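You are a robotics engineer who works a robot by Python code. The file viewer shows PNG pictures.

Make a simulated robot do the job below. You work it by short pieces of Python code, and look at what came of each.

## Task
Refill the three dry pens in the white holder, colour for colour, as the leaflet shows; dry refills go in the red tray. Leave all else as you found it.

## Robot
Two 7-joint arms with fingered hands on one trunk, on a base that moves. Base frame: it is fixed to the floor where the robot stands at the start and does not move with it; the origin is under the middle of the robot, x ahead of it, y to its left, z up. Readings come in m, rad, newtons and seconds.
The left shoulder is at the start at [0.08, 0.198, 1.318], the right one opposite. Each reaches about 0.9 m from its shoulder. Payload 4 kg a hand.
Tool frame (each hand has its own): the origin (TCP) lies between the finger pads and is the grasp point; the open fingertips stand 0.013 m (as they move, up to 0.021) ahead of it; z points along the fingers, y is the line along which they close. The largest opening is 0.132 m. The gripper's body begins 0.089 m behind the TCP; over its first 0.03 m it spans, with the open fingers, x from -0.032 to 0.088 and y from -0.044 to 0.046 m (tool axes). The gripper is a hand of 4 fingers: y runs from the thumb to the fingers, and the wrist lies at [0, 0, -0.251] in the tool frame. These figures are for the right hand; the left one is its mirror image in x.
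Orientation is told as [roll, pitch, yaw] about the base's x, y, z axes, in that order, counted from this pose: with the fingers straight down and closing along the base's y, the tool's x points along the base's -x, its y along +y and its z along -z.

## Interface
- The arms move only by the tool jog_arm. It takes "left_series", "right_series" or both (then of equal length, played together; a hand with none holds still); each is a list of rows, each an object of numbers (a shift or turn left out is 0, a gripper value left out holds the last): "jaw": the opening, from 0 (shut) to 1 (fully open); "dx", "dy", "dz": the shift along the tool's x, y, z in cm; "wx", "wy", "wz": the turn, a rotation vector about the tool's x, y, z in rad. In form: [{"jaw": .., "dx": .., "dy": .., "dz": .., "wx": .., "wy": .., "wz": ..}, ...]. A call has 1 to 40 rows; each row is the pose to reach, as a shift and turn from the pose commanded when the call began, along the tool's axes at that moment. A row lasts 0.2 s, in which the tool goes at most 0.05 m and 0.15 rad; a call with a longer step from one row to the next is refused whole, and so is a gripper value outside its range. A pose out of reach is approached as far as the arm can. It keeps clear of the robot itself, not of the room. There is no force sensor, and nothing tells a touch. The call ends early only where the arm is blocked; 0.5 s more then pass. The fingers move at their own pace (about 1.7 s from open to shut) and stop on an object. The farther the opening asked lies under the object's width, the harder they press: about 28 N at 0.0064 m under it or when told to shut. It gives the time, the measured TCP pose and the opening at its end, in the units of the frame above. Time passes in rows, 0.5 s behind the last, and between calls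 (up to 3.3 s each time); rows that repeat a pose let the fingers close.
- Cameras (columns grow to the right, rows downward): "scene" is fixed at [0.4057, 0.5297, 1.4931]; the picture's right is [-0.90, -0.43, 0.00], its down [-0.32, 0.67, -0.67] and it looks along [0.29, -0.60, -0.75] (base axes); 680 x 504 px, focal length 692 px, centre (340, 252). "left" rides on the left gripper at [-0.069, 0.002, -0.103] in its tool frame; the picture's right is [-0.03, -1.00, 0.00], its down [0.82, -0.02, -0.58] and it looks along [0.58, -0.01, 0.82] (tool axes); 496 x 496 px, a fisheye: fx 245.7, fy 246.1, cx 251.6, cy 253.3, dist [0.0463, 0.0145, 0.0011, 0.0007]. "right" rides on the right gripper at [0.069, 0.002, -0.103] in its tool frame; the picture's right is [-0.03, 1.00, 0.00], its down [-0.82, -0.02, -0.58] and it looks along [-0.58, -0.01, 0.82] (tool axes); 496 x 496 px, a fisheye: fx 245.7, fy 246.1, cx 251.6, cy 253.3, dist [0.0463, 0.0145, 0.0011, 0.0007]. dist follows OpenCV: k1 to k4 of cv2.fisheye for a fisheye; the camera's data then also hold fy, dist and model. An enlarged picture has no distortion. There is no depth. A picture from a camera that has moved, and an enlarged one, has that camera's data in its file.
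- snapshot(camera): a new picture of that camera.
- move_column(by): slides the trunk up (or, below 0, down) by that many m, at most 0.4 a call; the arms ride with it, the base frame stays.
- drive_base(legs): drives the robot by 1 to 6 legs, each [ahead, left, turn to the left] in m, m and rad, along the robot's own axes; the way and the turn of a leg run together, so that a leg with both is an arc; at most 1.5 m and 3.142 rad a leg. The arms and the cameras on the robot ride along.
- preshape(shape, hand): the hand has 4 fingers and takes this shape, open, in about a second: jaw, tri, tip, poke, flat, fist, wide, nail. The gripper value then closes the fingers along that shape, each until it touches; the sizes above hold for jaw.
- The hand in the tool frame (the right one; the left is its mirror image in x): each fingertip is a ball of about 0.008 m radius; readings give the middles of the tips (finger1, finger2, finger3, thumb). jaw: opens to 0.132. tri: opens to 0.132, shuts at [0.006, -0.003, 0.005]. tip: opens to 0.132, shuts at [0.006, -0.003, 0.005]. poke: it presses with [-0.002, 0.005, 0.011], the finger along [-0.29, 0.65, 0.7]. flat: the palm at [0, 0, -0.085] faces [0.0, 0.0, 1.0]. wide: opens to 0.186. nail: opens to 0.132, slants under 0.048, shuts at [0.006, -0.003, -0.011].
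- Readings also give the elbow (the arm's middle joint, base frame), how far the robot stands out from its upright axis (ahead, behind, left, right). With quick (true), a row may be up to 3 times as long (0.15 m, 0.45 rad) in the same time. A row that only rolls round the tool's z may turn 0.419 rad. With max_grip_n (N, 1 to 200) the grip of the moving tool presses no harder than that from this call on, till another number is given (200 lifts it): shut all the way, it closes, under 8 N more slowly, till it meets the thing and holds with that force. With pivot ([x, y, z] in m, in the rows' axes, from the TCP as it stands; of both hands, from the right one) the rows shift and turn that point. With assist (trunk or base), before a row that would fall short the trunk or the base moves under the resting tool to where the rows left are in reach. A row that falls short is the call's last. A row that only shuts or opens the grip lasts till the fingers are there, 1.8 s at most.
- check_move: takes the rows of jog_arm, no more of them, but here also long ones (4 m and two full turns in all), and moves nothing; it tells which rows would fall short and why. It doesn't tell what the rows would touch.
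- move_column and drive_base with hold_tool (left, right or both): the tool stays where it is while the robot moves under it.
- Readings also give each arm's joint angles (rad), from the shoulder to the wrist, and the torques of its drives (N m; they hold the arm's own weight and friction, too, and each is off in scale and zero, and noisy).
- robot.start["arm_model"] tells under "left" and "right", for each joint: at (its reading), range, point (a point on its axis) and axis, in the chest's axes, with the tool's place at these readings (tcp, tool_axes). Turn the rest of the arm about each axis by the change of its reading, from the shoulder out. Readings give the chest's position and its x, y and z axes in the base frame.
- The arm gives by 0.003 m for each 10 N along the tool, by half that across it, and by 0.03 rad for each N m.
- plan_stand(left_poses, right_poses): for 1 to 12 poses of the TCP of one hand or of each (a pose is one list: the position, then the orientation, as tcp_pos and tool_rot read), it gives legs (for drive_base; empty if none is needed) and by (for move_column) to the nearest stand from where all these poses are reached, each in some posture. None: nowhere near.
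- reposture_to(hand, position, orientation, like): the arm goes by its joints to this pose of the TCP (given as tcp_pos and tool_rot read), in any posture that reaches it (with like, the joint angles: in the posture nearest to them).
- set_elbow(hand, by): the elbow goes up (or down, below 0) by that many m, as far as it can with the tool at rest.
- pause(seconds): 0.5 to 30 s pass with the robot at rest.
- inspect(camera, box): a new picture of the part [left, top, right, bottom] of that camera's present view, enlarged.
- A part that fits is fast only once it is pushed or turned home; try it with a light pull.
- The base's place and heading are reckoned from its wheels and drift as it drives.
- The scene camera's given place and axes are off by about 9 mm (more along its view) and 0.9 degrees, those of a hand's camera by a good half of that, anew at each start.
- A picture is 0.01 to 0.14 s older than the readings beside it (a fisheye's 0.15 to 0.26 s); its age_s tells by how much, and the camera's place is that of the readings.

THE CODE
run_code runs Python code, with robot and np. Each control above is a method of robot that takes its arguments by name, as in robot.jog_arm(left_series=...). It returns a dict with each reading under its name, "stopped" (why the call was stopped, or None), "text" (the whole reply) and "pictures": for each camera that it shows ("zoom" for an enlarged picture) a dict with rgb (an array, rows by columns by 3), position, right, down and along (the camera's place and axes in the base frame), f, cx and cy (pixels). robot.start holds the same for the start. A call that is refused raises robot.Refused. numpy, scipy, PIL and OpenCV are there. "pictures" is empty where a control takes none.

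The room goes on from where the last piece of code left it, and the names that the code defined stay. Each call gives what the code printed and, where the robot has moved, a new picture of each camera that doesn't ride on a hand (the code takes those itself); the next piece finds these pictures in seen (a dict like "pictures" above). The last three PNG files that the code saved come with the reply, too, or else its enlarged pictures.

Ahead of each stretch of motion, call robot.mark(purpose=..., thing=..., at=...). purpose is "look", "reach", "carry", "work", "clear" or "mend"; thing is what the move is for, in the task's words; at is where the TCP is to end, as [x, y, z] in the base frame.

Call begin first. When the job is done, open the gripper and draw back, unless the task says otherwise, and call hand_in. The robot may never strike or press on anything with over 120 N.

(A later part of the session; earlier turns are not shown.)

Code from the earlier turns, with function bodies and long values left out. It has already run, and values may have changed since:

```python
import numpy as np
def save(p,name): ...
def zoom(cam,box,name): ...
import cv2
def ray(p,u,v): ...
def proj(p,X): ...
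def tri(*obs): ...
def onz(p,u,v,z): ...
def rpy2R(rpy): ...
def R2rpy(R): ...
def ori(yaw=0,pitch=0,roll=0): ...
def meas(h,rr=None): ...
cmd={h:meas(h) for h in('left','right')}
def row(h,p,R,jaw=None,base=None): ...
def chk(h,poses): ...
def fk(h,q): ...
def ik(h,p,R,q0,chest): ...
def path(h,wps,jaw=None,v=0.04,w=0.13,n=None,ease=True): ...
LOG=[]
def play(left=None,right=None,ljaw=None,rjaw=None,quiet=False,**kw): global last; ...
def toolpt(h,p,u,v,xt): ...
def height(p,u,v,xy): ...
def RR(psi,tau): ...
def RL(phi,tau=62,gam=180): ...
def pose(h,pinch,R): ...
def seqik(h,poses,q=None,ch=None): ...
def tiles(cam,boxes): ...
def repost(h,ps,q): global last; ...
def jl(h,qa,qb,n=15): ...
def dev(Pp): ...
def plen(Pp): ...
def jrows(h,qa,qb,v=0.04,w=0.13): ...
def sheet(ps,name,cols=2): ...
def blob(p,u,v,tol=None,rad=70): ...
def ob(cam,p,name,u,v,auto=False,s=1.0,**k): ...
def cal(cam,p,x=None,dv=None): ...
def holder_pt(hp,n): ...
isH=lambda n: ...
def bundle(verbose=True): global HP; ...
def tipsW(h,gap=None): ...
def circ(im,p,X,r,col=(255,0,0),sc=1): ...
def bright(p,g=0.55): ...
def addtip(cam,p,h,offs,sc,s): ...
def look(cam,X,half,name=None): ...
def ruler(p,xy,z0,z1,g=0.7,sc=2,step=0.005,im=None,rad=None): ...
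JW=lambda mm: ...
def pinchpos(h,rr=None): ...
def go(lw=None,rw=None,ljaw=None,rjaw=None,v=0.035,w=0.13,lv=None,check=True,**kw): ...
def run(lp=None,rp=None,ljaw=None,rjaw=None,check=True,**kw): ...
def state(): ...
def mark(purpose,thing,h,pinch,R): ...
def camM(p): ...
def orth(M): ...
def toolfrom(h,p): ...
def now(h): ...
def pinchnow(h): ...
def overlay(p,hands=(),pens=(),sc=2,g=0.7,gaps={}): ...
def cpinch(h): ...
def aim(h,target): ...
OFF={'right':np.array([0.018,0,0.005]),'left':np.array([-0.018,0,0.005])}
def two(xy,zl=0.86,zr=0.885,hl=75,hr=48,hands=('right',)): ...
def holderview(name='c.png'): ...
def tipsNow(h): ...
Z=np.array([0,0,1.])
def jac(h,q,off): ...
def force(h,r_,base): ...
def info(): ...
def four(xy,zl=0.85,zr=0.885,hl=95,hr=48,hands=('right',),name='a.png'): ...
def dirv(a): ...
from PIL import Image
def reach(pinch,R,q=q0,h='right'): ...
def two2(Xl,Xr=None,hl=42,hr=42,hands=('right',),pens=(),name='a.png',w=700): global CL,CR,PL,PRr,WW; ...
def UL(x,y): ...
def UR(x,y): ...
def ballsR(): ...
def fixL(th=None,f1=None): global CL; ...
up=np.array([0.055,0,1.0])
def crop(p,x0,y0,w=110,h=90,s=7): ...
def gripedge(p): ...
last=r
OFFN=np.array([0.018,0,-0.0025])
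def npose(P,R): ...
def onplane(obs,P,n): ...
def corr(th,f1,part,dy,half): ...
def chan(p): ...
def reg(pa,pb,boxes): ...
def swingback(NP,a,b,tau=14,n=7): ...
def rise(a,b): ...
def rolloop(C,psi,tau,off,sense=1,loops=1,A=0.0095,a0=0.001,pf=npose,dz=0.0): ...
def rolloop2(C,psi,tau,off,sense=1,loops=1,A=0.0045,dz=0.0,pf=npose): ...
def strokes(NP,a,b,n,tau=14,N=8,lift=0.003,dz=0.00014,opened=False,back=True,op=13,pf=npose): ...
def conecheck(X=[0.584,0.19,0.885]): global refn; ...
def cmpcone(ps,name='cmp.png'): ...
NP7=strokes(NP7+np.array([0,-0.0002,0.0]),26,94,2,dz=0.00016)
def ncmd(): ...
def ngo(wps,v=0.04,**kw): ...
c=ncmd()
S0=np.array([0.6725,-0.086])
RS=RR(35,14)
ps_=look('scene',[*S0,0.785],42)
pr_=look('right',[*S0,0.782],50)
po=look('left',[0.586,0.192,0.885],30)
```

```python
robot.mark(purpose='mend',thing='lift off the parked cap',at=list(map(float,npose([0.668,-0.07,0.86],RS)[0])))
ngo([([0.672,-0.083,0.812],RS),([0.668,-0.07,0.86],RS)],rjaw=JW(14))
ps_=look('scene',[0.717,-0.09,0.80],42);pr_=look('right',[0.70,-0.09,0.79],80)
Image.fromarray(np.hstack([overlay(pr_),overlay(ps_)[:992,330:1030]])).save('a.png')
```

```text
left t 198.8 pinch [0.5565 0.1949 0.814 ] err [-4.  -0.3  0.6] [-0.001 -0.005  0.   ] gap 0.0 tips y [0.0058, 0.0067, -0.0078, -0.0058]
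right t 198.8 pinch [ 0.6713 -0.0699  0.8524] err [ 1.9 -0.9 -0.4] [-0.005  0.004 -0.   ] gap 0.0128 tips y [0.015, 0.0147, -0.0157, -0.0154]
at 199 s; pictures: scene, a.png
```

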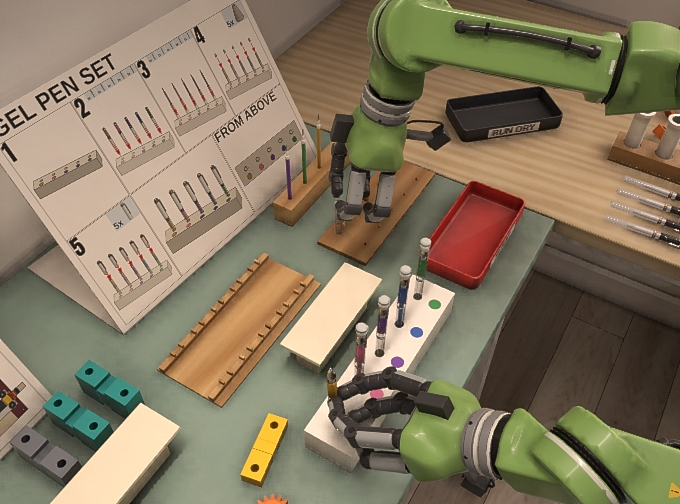

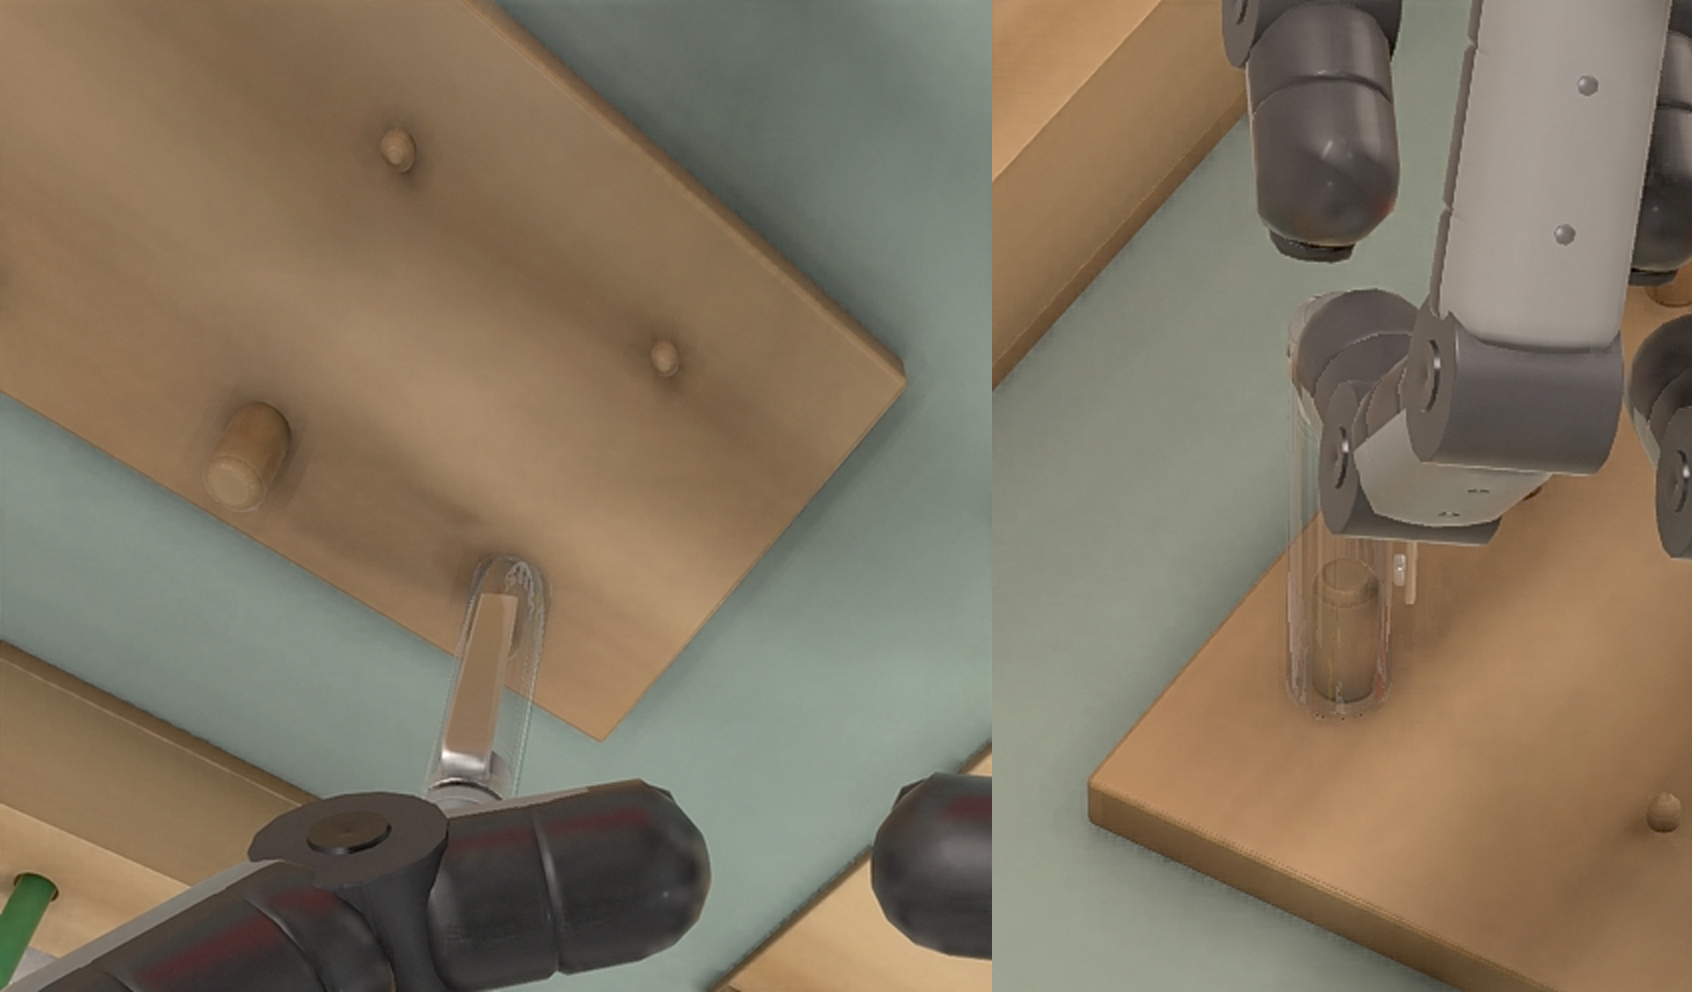

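```python
pr=robot.snapshot(camera='right')['pictures']['right']
Image.fromarray(bright(pr,0.6)).resize((992,992),Image.LANCZOS).save('a.png')
pz=look('scene',[0.665,-0.07,0.92],75);Image.fromarray(overlay(pz)).save('b.png')
```

```text
at 199 s; pictures: a.png, b.png
```

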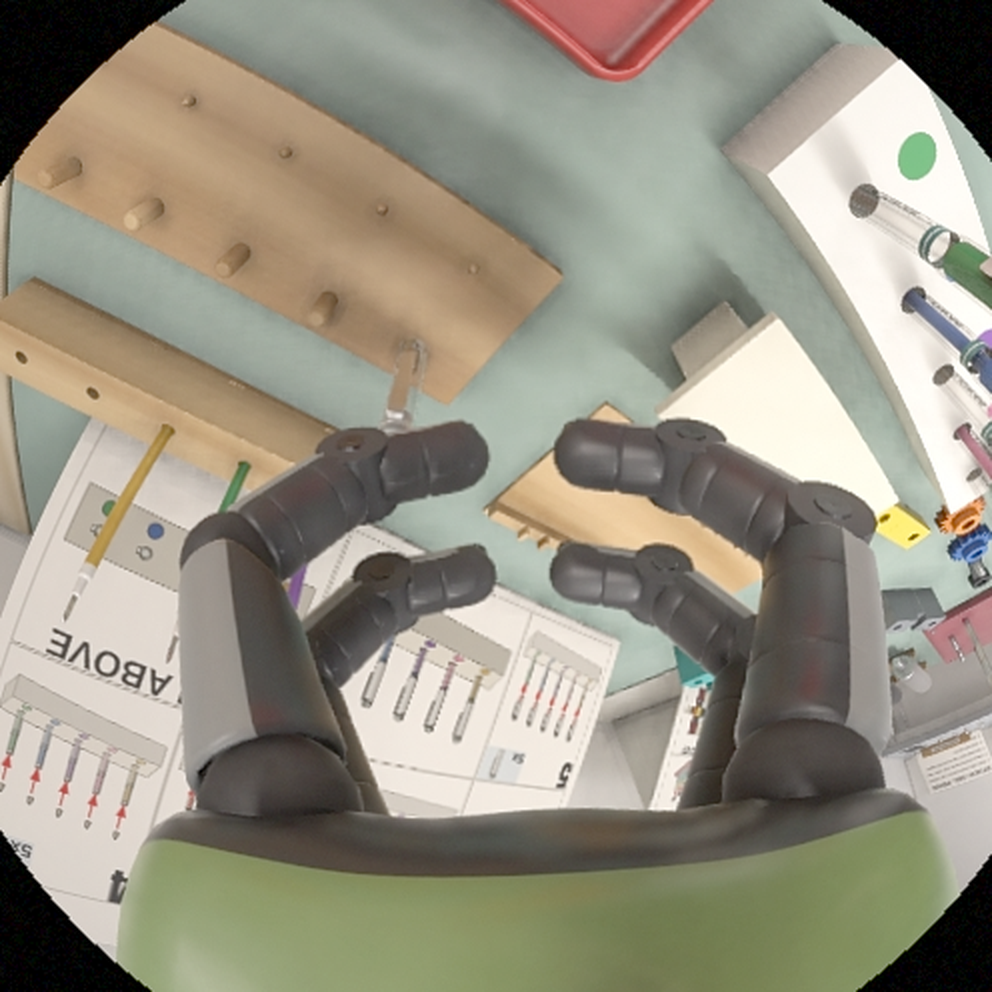

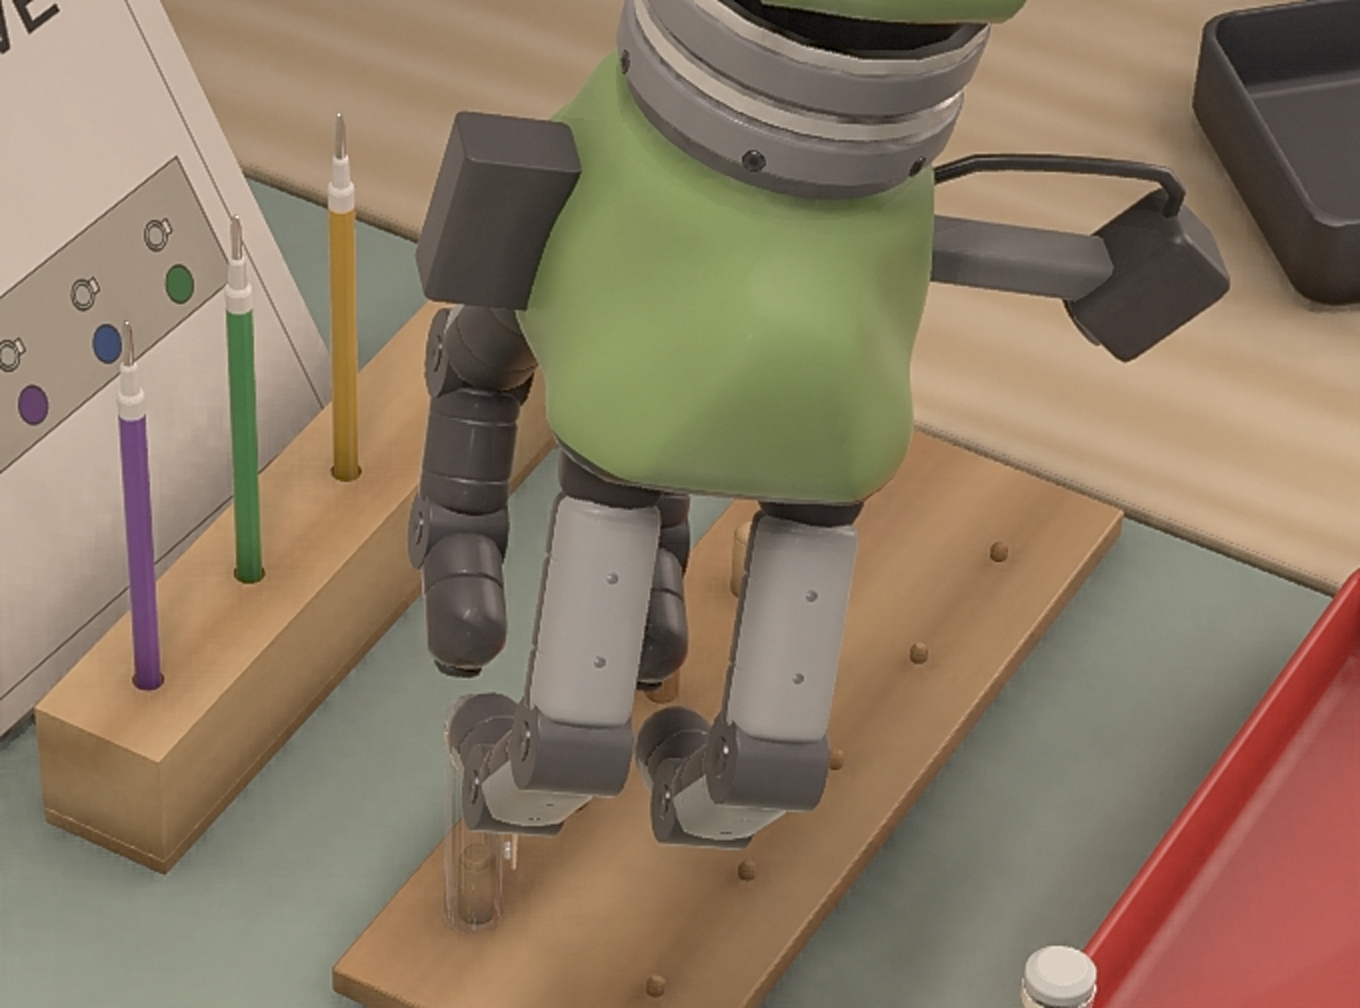

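```python
t,R=now('right');cr=cal('right',pr);cs=cal('scene',pz)
def toolpt(u,v,x): return np.round(R.T@(onplane((cr,u/2,v/2),t+R[:,0]*x,R[:,0])-t)*1000,1)
print('f1 DIP',toolpt(688,432,0.027),'th DIP',toolpt(353,440,0.027),'f1 PIP',toolpt(830,502,0.028),'f1 ball',toolpt(590,455,0.018),'th ball',toolpt(453,455,0.018))
print('f2 DIP',toolpt(660,560,-0.009),'f3 DIP',toolpt(380,567,-0.009),'f1 MCP',toolpt(805,790,0.018))
# scene: joints on -x faces
def toolpts(u,v,x): return np.round(R.T@(onplane((cs,u/2,v/2),t+R[:,0]*x,R[:,0])-t)*1000,1)
print('cam housing corners',[np.round(R.T@(onplane((cs,u/2,v/2),t+R[:,1]*y,R[:,1])-t)*1000,1) for u,v,y in[(1125,360,0.012),(1228,285,0.012),(1070,305,0.012),(1185,205,0.0)]])
print('box',[np.round(R.T@(onplane((cs,u/2,v/2),t+R[:,1]*y,R[:,1])-t)*1000,1) for u,v,y in[(425,298,0.012),(465,155,0.012)]])
print('orange new tip',tri((cs,340/2,113/2),(cr,65/2,620/2)),'hole',tri((cs,346/2,471/2),(cr,168/2,428/2)),'collar',tri((cs,342/2,205/2),(cr,87/2,570/2)))
print('green hole',tri((cs,249/2,574/2),(cr,243/2,465/2)),'green tip',tri((cs,236/2,214/2),(cr,171/2,662/2)))
print('S0',tri((cs,656/2,979/2),(cr,473/2,270/2)),'S1',tri((cs,747/2,864/2),(cr,381/2,211/2)),'S3',tri((cs,919/2,647/2),(cr,188/2,102/2)),'S2',onz(cr,285/2,153/2,0.774))
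```

```text
f1 DIP [ 27.   34.9 -16.2] th DIP [ 27.  -36.6 -15.2] f1 PIP [ 28.   53.4 -44.3] f1 ball [18.  15.  -9.8] th ball [ 18.  -16.3  -7.9]
f2 DIP [ -9.   34.1 -16.6] f3 DIP [ -9.  -37.1 -15.9] f1 MCP [ 18.   30.9 -88.2]
cam housing corners [array([  76.6,   12. , -109. ]), array([  89.8,   12. , -127.6]), array([  62.2,   12. , -119.7]), array([  81.9,   -0. , -135.2])]
box [array([ -53.6,   12. , -106.9]), array([ -53.9,   12. , -137.2])]
orange new tip (array([ 0.793 , -0.1782,  0.8937]), [0.0007, 0.0007]) hole (array([ 0.7935, -0.1783,  0.7952]), [0.0006, 0.0006]) collar (array([ 0.7925, -0.1778,  0.8721]), [0.0007, 0.0007])
green hole (array([ 0.7972, -0.1386,  0.7953]), [0.0001, 0.0001]) green tip (array([ 0.7955, -0.1372,  0.8946]), [0.0007, 0.0007])
S0 (array([ 0.673 , -0.0871,  0.7721]), [0.0001, 0.0001]) S1 (array([ 0.6698, -0.1268,  0.7719]), [0.0001, 0.0001]) S3 (array([ 0.6622, -0.2043,  0.7745]), [0.0003, 0.0003]) S2 [ 0.6651 -0.1656  0.774 ]
at 199 s; pictures: none, as the robot has not moved
```

```python
OFF['right']=np.array([0.018,0,-0.011])
def handspheres(h,p,R,half,shape):
    sg=1 if h=='right' else -1;S=[]
    if shape=='nail': ch=[(half,-0.011,0.008),(half+0.0205,-0.016,0.0098),(0.0435+0.65*half,-0.044,0.011),(0.033,-0.09,0.013)]
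    else: ch=[(half,0.005,0.008),(half+0.018,-0.008,0.0098),(0.037+0.65*half,-0.039,0.011),(0.033,-0.09,0.013)]
    for x,nm0 in((0.018,'work'),(-0.018,'idle')):
        for s in(1,-1):
            nm=nm0+('F' if s>0 else 'T')
            for k,(a,b) in enumerate(zip(ch,ch[1:])):
                for u in np.linspace(0,1,5):
                    y,z,r=np.array(a)*(1-u)+np.array(b)*u;S.append((sg*x,s*y,z,r,nm+str(k)))
            for dx in(-0.003,0.003):
                S.append((sg*x+dx,s*(half-0.003),-0.004,0.0025,nm+'nail') if shape=='nail' else (sg*x+dx,s*half,0.012,0.0025,nm+'nail'))
    for x in(-0.018,0.018):
        for y in(-0.028,0,0.028):
            for z in(-0.103,-0.13,-0.16): S.append((x,y,z,0.019,'palm'))
    S+=[(sg*0.076,0,-0.121,0.019,'cam'),(sg*0.05,0,-0.125,0.01,'cam'),(-sg*0.043,0,-0.122,0.019,'box'),(0,0,-0.2,0.042,'wrist'),(0,0,-0.25,0.05,'wrist')]
    P=np.array([s[:3] for s in S])@R.T+p
    return P,np.array([s[3] for s in S]),[s[4] for s in S]
HOLES={'green':(0.5637,-0.007),'blue':(0.5678,0.043),'purple':(0.572,0.093),'pink':(0.5761,0.143),'orange':(0.5803,0.193)}
BIG=[(0.7163,-0.0897),(0.7130,-0.1296),(0.7097,-0.1695),(0.7064,-0.2093),(0.7031,-0.2492)]
SMALL=[(0.6727,-0.0864),(0.6694,-0.1263),(0.6660,-0.1660),(0.6627,-0.2058),(0.6594,-0.2457)]
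RACK={'purple':(0.7998,-0.0984),'green':(0.7965,-0.1382),'orange':(0.7932,-0.1781)}
CYL={}
for k,v in HOLES.items():
    CYL[k]=(v,0.0065,0.76,0.9026);CYL[k+' clip']=((v[0]-0.0006,v[1]-0.007),0.003,0.86,0.9)
for i,v in enumerate(BIG):CYL['P%d'%i]=(v,0.004,0.76,0.789)
for i,v in enumerate(SMALL):CYL['S%d'%i]=(v,0.002,0.76,0.775)
for k,v in RACK.items():CYL['new '+k]=(v,0.0035,0.76,0.895)
CYL['parked cap']=(BIG[0],0.0085,0.76,0.831)
def box(c,hx,hy,top,ang=-4.7): return (np.array(c),hx,hy,top,np.radians(ang))
BOX={'holder':box((0.561,0.094),0.032,0.13,0.80),'board':box((0.688,-0.168),0.037,0.105,0.77),'cream':box((0.64,0.065),0.025,0.07,0.812),'rack':box((0.7932,-0.178),0.016,0.105,0.797),'table':box((0.8,0.1),0.33,0.4,0.76)}
def clear(h,poses,half=0.015,shape='nail',skip=(),other=True,top=4):
    out={}
    oh='left' if h=='right' else 'right'
    if other: Q,rq,nq=handspheres(oh,*cmd[oh],0.008 if oh=='left' else 0.015,'tri' if oh=='left' else 'nail')
    for i,(p,R) in enumerate(poses):
        P,r,nm=handspheres(h,p,R,half,shape)
        def put(k,d):
            j=int(np.argmin(d))
            if k not in out or d[j]<out[k][0]: out[k]=(d[j],nm[j],i)
        for k,(c,rc,z0,z1) in CYL.items():
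            if any(k==s or k==s+' clip' for s in skip):continue
            dr=np.hypot(P[:,0]-c[0],P[:,1]-c[1])-rc;dz=np.maximum(P[:,2]-z1,z0-P[:,2])
            put(k,np.where((dr>0)&(dz>0),np.hypot(dr,dz),np.maximum(dr,dz))-r)
        for k,(c,hx,hy,top_,a) in BOX.items():
            if k in skip:continue
            q=(P[:,:2]-c)@np.array([[np.cos(a),-np.sin(a)],[np.sin(a),np.cos(a)]])
            e=np.c_[np.abs(q)-[hx,hy],P[:,2]-top_]
            put(k,np.linalg.norm(e.clip(0),axis=1)+np.minimum(e.max(1),0)-r)
        if other: put('other hand',(np.linalg.norm(P[:,None]-Q[None],axis=2)-rq[None]).min(1)-r)
    s=sorted(out.items(),key=lambda kv:kv[1][0])[:top]
    return '; '.join('%s %.0f(%s,row %d)'%(k,v[0]*1000,v[1],v[2]) for k,v in s)
print('the hit:',clear('right',[npose([*S0,0.792],RS)],0.006))
for psi in(20,35,50):
    for tau in(30,36,42):
        print(psi,tau,clear('right',[pose('right',[*SMALL[2],0.779],RR(psi,tau))],skip=('S2',)),round(reach([*SMALL[2],0.779],RR(psi,tau),np.array(last['right_joint angles']))[1],3))
for psi in(40,55,70,85,100): print(psi,clear('right',[pose('right',[0.5865,0.194,0.8897],RR(psi,36))],skip=('orange',)))
```

```text
the hit: parked cap -16(idleT0,row 0); P0 14(idleT0,row 0); S0 15(workTnail,row 0); board 20(workFnail,row 0)
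20 30 board -1(workFnail,row 0); P2 2(idleT0,row 0); S3 5(workT0,row 0); table 9(workFnail,row 0) 0.0
20 36 board -1(workFnail,row 0); S3 4(workT0,row 0); P2 5(idleT0,row 0); table 9(workFnail,row 0) 0.0
20 42 board -1(workFnail,row 0); S3 4(workT0,row 0); P2 8(idleTnail,row 0); table 9(workFnail,row 0) 0.0
35 30 board -1(workFnail,row 0); P2 1(idleT0,row 0); table 9(workFnail,row 0); P3 9(workT1,row 0) 0.0
35 36 board -1(workFnail,row 0); P2 5(idleT0,row 0); table 9(workFnail,row 0); P3 10(workT1,row 0) 0.0
35 42 board -1(workFnail,row 0); P2 8(idleT0,row 0); table 9(workFnail,row 0); P3 11(workT1,row 0) 0.0
50 30 board -1(workFnail,row 0); P3 2(workT1,row 0); P2 2(idleT0,row 0); table 9(workFnail,row 0) 0.0
50 36 board -1(workFnail,row 0); P3 2(workT1,row 0); P2 5(idleT0,row 0); table 9(workFnail,row 0) 0.0
50 42 board -1(workFnail,row 0); P3 2(workT1,row 0); P2 8(idleT0,row 0); table 9(workFnail,row 0) 0.0
40 pink 14(workT1,row 0); other hand 17(workF0,row 0); pink clip 21(workT2,row 0); purple 41(workT2,row 0)
55 other hand 19(workF0,row 0); pink 25(workT2,row 0); pink clip 31(workT2,row 0); purple 42(cam,row 0)
70 other hand 22(workF1,row 0); purple 26(cam,row 0); purple clip 30(cam,row 0); pink 35(workT2,row 0)
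85 other hand 23(workF1,row 0); purple 23(cam,row 0); purple clip 26(cam,row 0); blue 35(cam,row 0)
100 other hand 21(workF1,row 0); pink 26(workF2,row 0); purple 32(cam,row 0); pink clip 33(workF2,row 0)
at 199 s; pictures: none, as the robot has not moved
```

```python
def overlay(p,hands=(),pens=(),sc=2,g=0.7,gaps={}):
    pc=cal(p['cam'],p)
    im=cv2.resize(bright(p,g),None,fx=sc,fy=sc,interpolation=cv2.INTER_CUBIC)
    for h in hands:
        t,R=now(h);tp=np.array(last[h+'_fingertips']);O=OFF[h]
        for i in(0,3): circ(im,pc,t+R@np.array([O[0],tp[i][1],O[2]]),0.008,(0,255,0),sc)
        a=proj(pc,t+R@O)*sc;cv2.drawMarker(im,tuple(np.round(a).astype(int)),(0,255,0),cv2.MARKER_CROSS,12,1)
    for xy,z0,z1 in pens: ruler(p,np.array(xy),z0,z1,sc=sc,im=im)
    return im
def rgo(wps,v=0.04,skip=(),half=0.015,w=0.13,minc=0.002,**kw):
    rp=path('right',[pose('right',*a) for a in wps],v=v,w=w)
    c=clear('right',rp,half,skip=skip);print(c)
    if float(c.split('(')[0].split()[-1])<minc*1000: raise RuntimeError('too close')
    return run(None,rp,**kw)
RC=RR(55,38);K0=np.array([0.5862,0.1938,0.8900])
mark('mend','orange pen cone: take it again','right',K0,RC)
rgo([([0.655,0.02,0.92],RR(42,22)),([0.61,0.16,0.94],RR(52,34)),(K0+Z*0.025,RC),(K0+Z*0.006,RC),(K0,RC)],skip=('orange',),rjaw=JW(14))
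BR=np.array(last['right_joint torques'])
two2([0.586,0.193,0.888],hl=42,hr=45,name='a.png')
```

```text
other hand 19(workF0,row 10); pink 24(workT2,row 10); pink clip 29(workT2,row 10); purple 35(workF0,row 4)
left t 202.2 pinch [0.5564 0.1952 0.8141] err [-4.  -0.   0.7] [-0.001 -0.003  0.   ] gap 0.0 tips y [0.0058, 0.0067, -0.0082, -0.0033]
right t 202.2 pinch [0.5863 0.1942 0.8888] err [ 0.1  0.4 -1.2] [-0.001 -0.003  0.001] gap 0.0128 tips y [0.015, 0.0147, -0.015, -0.0154]
at 202 s; pictures: scene, a.png
```

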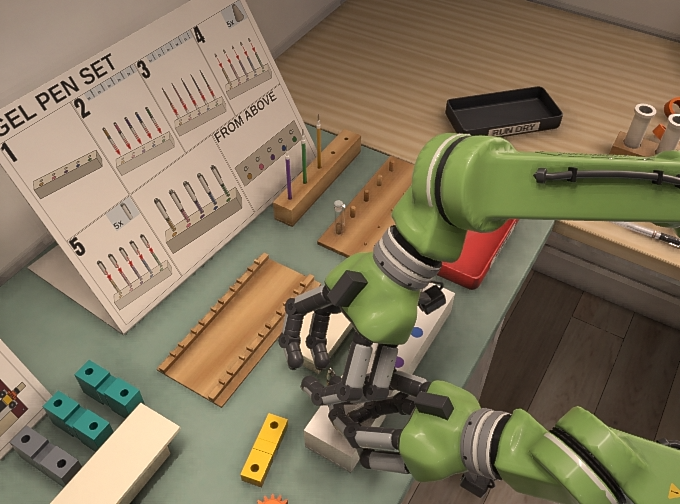

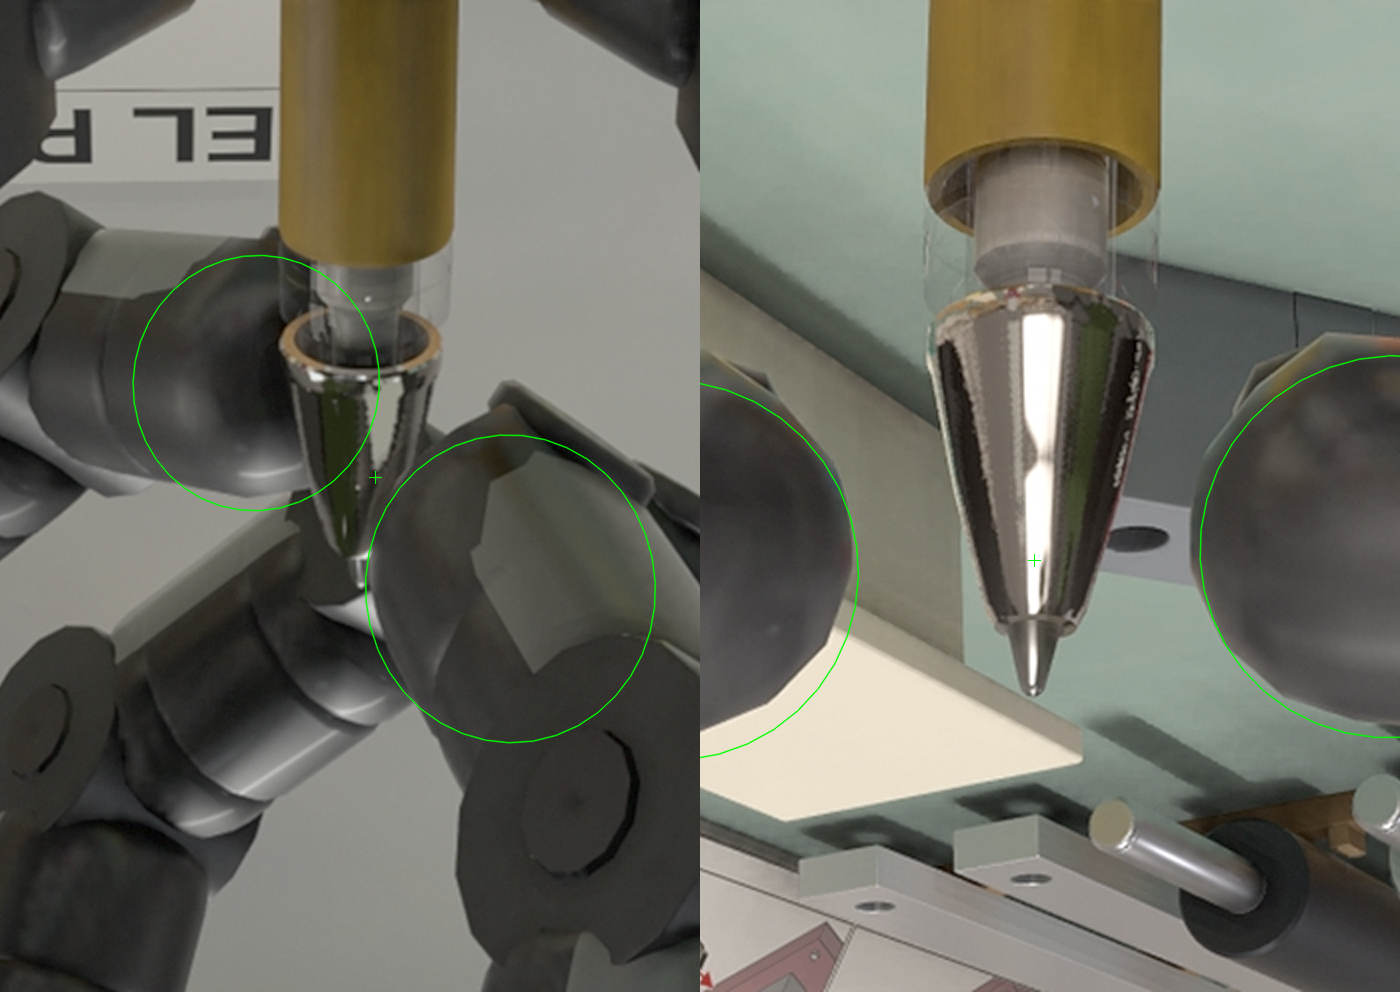

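```python
K1=K0+np.array([-0.0012,-0.0009,0.0003])
mark('carry','orange pen cone: lift it off','right',K1+up*0.007,RR(70,38))
rp=[pose('right',K1,RC)]*2+[pose('right',K1+up*s,RR(a,38)) for s,a in((0.001,61),(0.003,67),(0.007,70))]
run(None,rp,rjaw=[JW(14),0],max_grip_n=2)
info()
two2([0.586,0.193,0.892],hl=42,hr=45,name='a.png',hands=())
```

```text
left t 204.1 pinch [0.5564 0.1952 0.8141] err [-4.  -0.   0.7] [-0.001 -0.003  0.   ] gap 0.0 tips y [0.0058, 0.0067, -0.0082, -0.0033]
right t 204.1 pinch [0.5862 0.1932 0.8976] err [0.7 0.3 0.3] [-0.001 -0.004  0.002] gap 0.0015 tips y [0.0091, 0.007, -0.007, -0.0086]
tips [ 5.8  6.3  6.7  5.8 -8.2  6.2 -3.3  4.3] [  9.1 -10.6   7.  -12.4  -7.  -12.7  -8.6 -11.5]
F L [ 6.  -0.5 -2.7] R [-1.3 -1.4  1.7]
[0.5574 0.1952 0.8149] [0.5863 0.1946 0.8984]
at 204 s; pictures: scene, a.png
```

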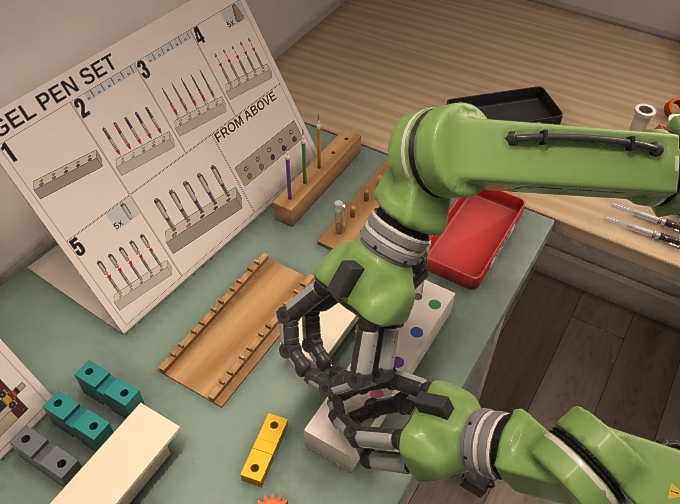

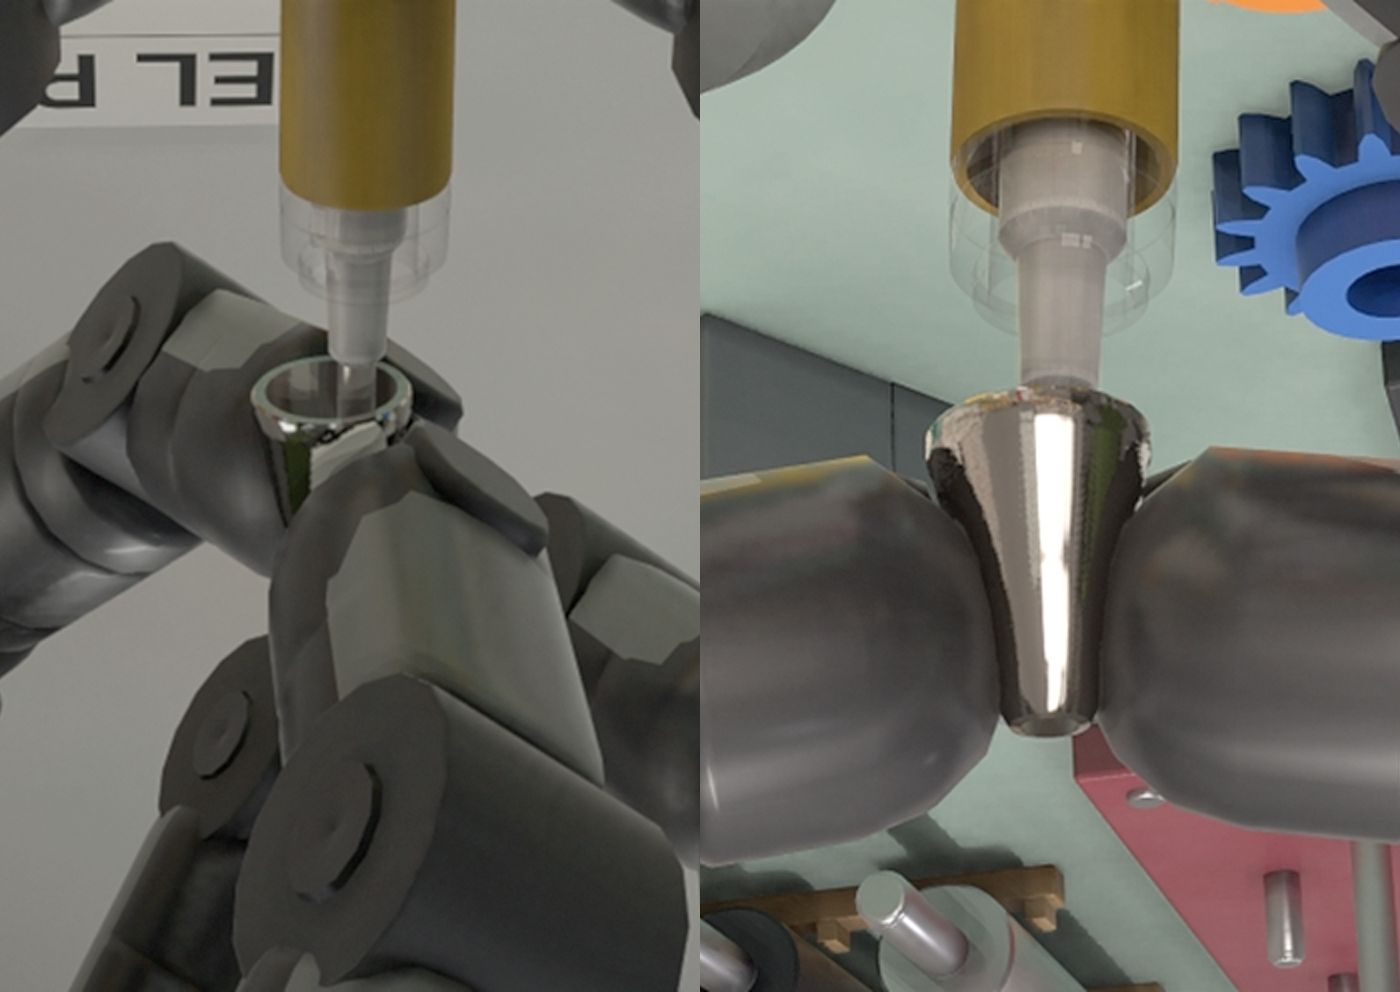

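```python
prA=look('right',pinchnow('right'),40)
K2=K1+up*0.010+np.array([0,0.0008,0])
run(None,[pose('right',K2,RR(70,38))]*2,rjaw=0,max_grip_n=1)
info()
prB=robot.inspect(camera='right',box=[212,172,292,252])['pictures']['zoom']
two2([0.586,0.193,0.895],hl=42,hr=45,name='a.png',hands=())
```

```text
left t 204.8 pinch [0.5564 0.1952 0.8141] err [-4.  -0.   0.7] [-0.001 -0.003  0.   ] gap 0.0 tips y [0.0058, 0.0067, -0.0067, -0.0033]
right t 204.8 pinch [0.586  0.195  0.8999] err [ 0.4  1.3 -0.4] [-0.001 -0.004  0.004] gap 0.0011 tips y [0.0091, 0.0065, -0.0077, -0.0101]
tips [ 5.8  6.3  6.7  5.8 -6.7  6.5 -3.3  4.3] [  9.1 -10.6   6.5 -10.5  -7.7 -10.9 -10.1  -9.7]
F L [ 2.3 -0.4 -0.1] R [-0.9 -0.   0.7]
[0.5575 0.1952 0.8149] [0.5852 0.1948 0.9001]
at 205 s; pictures: scene, a.png
```

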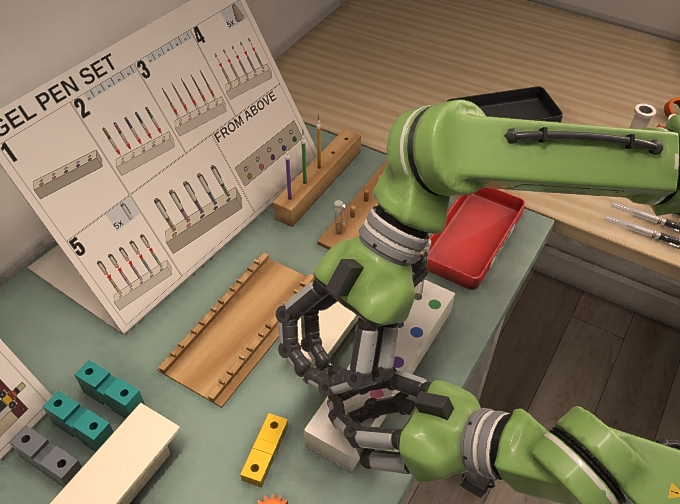

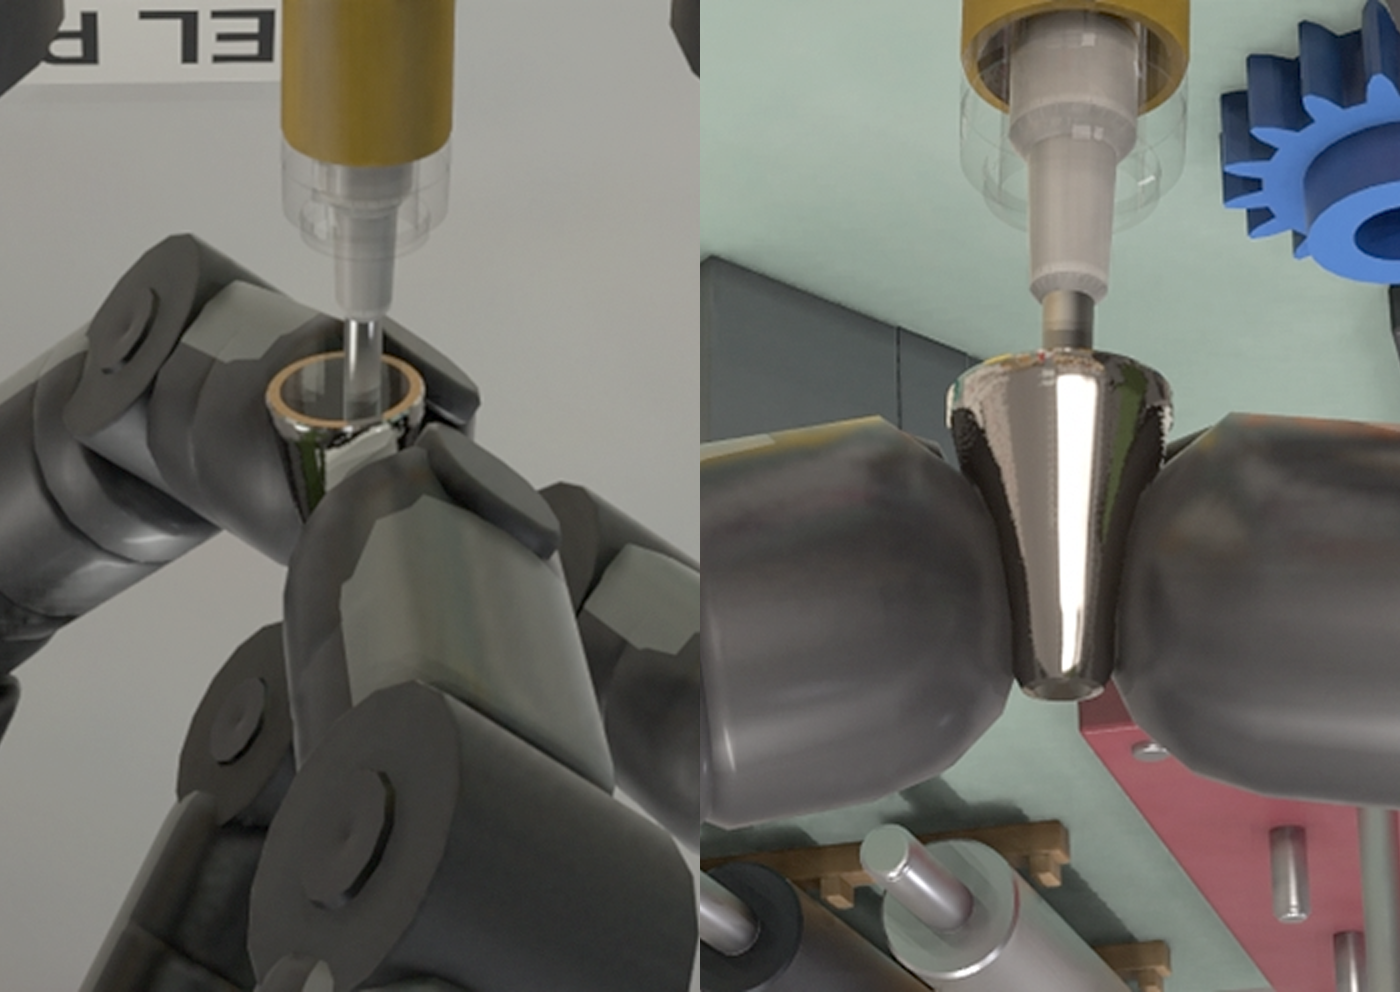

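```python
RS=RR(30,38);S2=np.array([*SMALL[2],0.0])
mark('carry','orange pen cone to a small peg','right',S2+Z*0.779,RS)
rgo([(K2+up*0.008,RR(70,38)),(K2+up*0.03,RR(68,38)),([0.615,0.15,0.945],RR(58,38)),([0.65,0.0,0.92],RR(42,38)),([0.664,-0.15,0.84],RS),(S2+Z*0.805,RS),(S2+Z*0.792,RS)],skip=('orange',),half=0.0095,rjaw=0)
info()
ps_=look('scene',S2+Z*0.783,42);pr_=look('right',S2+Z*0.782,50)
cs=cal('scene',ps_);cr=cal('right',pr_)
Image.fromarray(np.hstack([overlay(pr_)[:,146:846],overlay(ps_)[:992,330:1030]])).save('a.png')
def VR(x,y): return (cr,(x+146)/2,y/2)
def VS(x,y): return (cs,(x-700+330)/2,y/2)
```

```text
S2 8(workTnail,row 15); board 12(workFnail,row 15); S3 18(workT0,row 15); P2 19(idleT0,row 15)
left t 208.9 pinch [0.5564 0.1949 0.8141] err [-4.  -0.3  0.7] [-0.    -0.003  0.001] gap 0.0 tips y [0.0058, 0.0067, -0.0073, -0.0033]
right t 208.9 pinch [ 0.6679 -0.1643  0.7916] err [ 1.9  1.7 -0.4] [0.003 0.002 0.002] gap 0.0009 tips y [0.0091, 0.0065, -0.0077, -0.0101]
tips [ 5.8  6.3  6.7  5.8 -7.3  6.1 -3.3  4.3] [  9.1 -10.6   6.5 -10.5  -7.7 -10.9 -10.1  -9.7]
F L [ 2.4 -1.4  0. ] R [ 0.2  0.6 -1.4]
[0.5574 0.1949 0.8149] [ 0.6678 -0.1651  0.7932]
at 209 s; pictures: scene, a.png
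```

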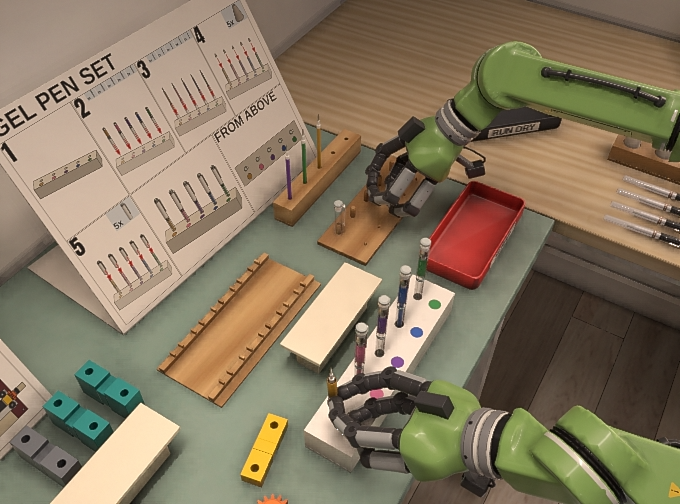

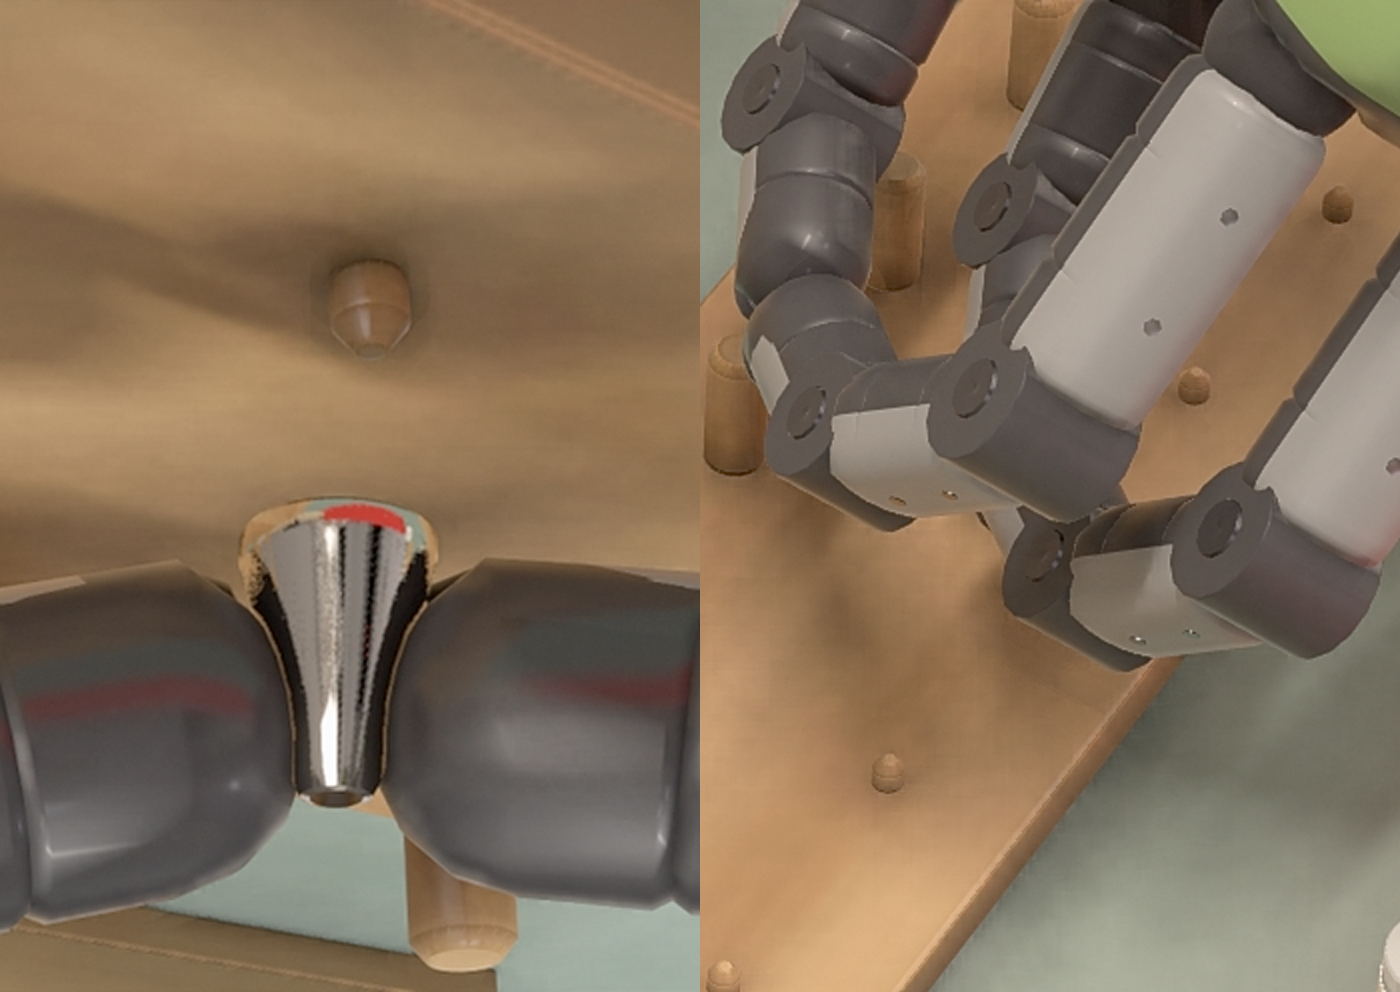

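```python
t,R=now('right')
t0,R0_=toolfrom('right',PRr) if False else (None,None)
b,e=tri(UL(346,389),UR(1060,402));print(b,e)
# camera-frame coordinates carry over, as the camera rides with the hand
def camframe(c): return np.array([c['right'],c['down'],c['along']]).T
full0=LOG[-2]
from scipy.spatial.transform import Rotation as Rot
pin0=np.array([0.5852,0.1948,0.9001]);R00=RR(70,38)
rel=R00.T@(b-pin0);print('mouth rel pinch (tool)',rel*1000,'world',(b-pin0)*1000)
pin=t+R@OFF['right'];m=pin+R@rel;print('mouth now',m,proj(cr,m)*2-[146,0])
for z in(0.7685,0.7695,0.7705):print(z,onz(*VR(369,283),z),onz(*VR(371,349),z+0.0045))
print('scene pegs S1,S3',onz(cs,(888-700+330)/2,780/2,0.7695),onz(cs,(1194-700+330)/2,392/2,0.7695))
```

```text
[0.5851 0.1927 0.8899] [0.0003, 0.0003]
mouth rel pinch (tool) [ 7.9019 -0.6036  6.7702] world [ -0.1369  -2.1409 -10.1998]
mouth now [ 0.6663 -0.1666  0.783 ] [333.1136 542.9081]
0.7685 [ 0.6655 -0.1644  0.7685] [ 0.6645 -0.1651  0.773 ]
0.7695 [ 0.6642 -0.1652  0.7695] [ 0.6631 -0.166   0.774 ]
0.7705 [ 0.6629 -0.1661  0.7705] [ 0.6617 -0.1669  0.775 ]
scene pegs S1,S3 [ 0.6696 -0.1265  0.7695] [ 0.6632 -0.2066  0.7695]
at 209 s; pictures: none, as the robot has not moved
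```

```python
c=cpinch('right')+np.array([-0.0012,0.0014,0])
mark('carry','orange pen cone onto the small peg','right',c-Z*0.012,RS)
run(None,[pose('right',c-Z*s,RS) for s in(0.003,0.008,0.012)],rjaw=0)
info();CONEPOSE=cpinch('right').copy()
pr_=look('right',pinchnow('right')-Z*0.005,45);Image.fromarray(overlay(pr_)).save('a.png')
```

```text
left t 210.0 pinch [0.5564 0.1949 0.8141] err [-4.  -0.3  0.7] [-0.    -0.003  0.001] gap 0.0 tips y [0.0058, 0.0067, -0.0073, -0.0033]
right t 210.0 pinch [ 0.6663 -0.1638  0.7798] err [ 1.5  0.8 -0.2] [0.003 0.002 0.002] gap 0.0009 tips y [0.0091, 0.0065, -0.0077, -0.0101]
tips [ 5.8  6.3  6.7  5.8 -7.3  6.1 -3.3  4.3] [  9.1 -10.6   6.5 -10.5  -7.7 -10.9 -10.1  -9.7]
F L [ 4.1 -1.5 -1. ] R [-0.2  0.5 -1. ]
[0.5574 0.1949 0.8149] [ 0.6654 -0.1658  0.7805]
at 210 s; pictures: scene, a.png
```

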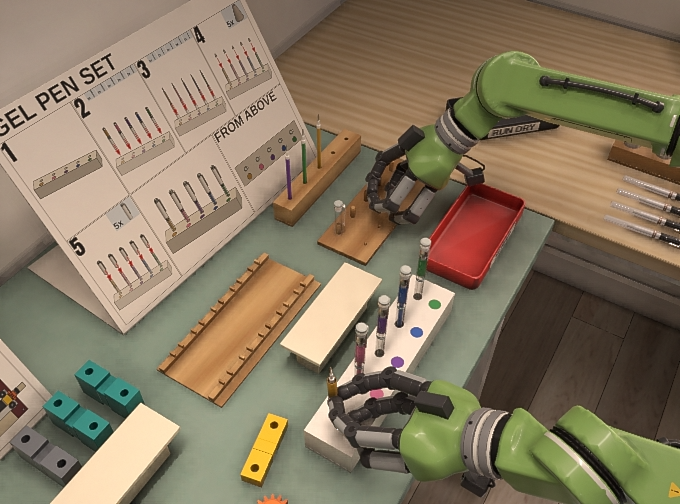

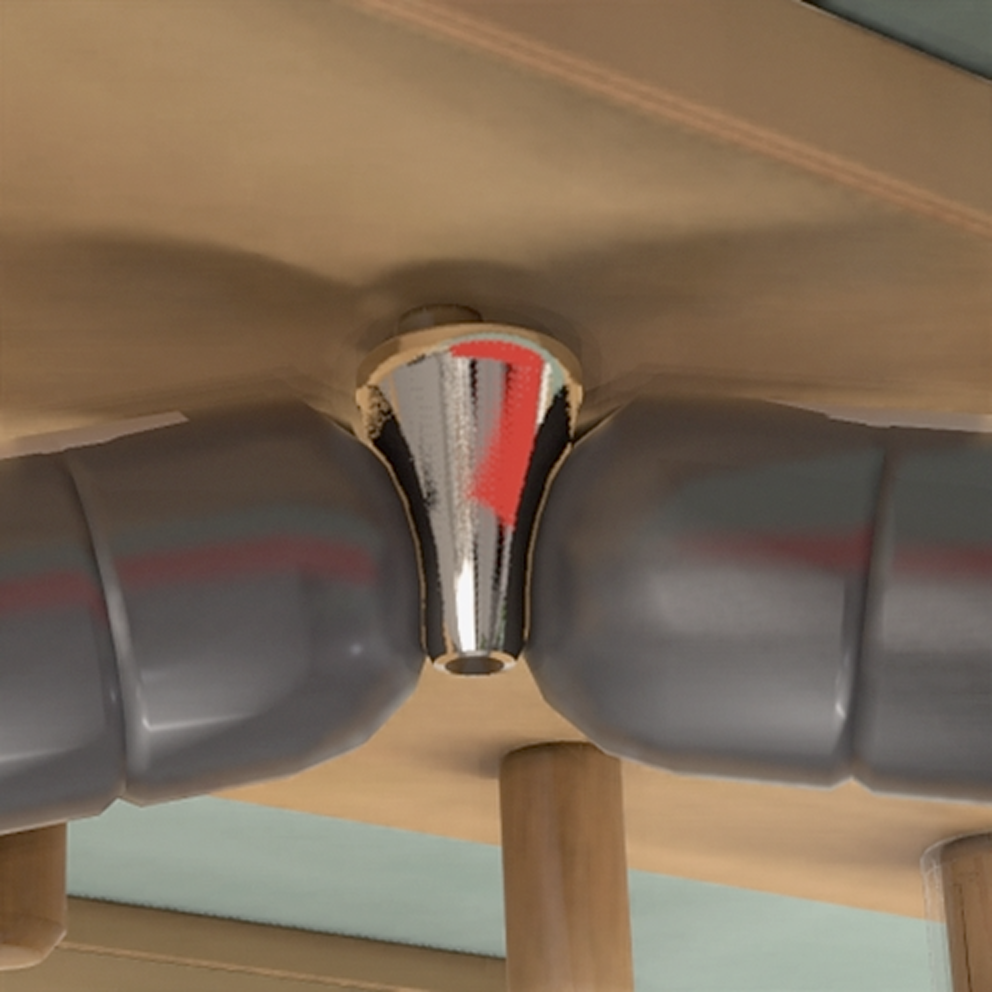

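```python
c=cpinch('right')-RS[:,1]*0.001-Z*0.0023
CONEPOSE=c.copy()
run(None,[pose('right',c,RS)]*3,rjaw=[0,0,JW(15)])
print(last['right_fingertips'])
pr_=look('right',pinchnow('right')-Z*0.005,45);Image.fromarray(overlay(pr_,['right'])).save('b.png')
```

```text
left t 211.5 pinch [0.5564 0.1948 0.8141] err [-4.  -0.4  0.7] [-0.    -0.003  0.001] gap 0.0 tips y [0.0058, 0.0067, -0.0073, -0.0033]
right t 211.5 pinch [ 0.6659 -0.165   0.7785] err [0.6 0.5 0.8] [0.003 0.002 0.002] gap 0.015 tips y [0.0152, 0.0142, -0.0143, -0.0173]
[[0.0179, 0.0152, -0.0108], [-0.0179, 0.0142, -0.012], [-0.0174, -0.0143, -0.011], [0.018, -0.0173, -0.0108]]
at 212 s; pictures: scene, b.png
```

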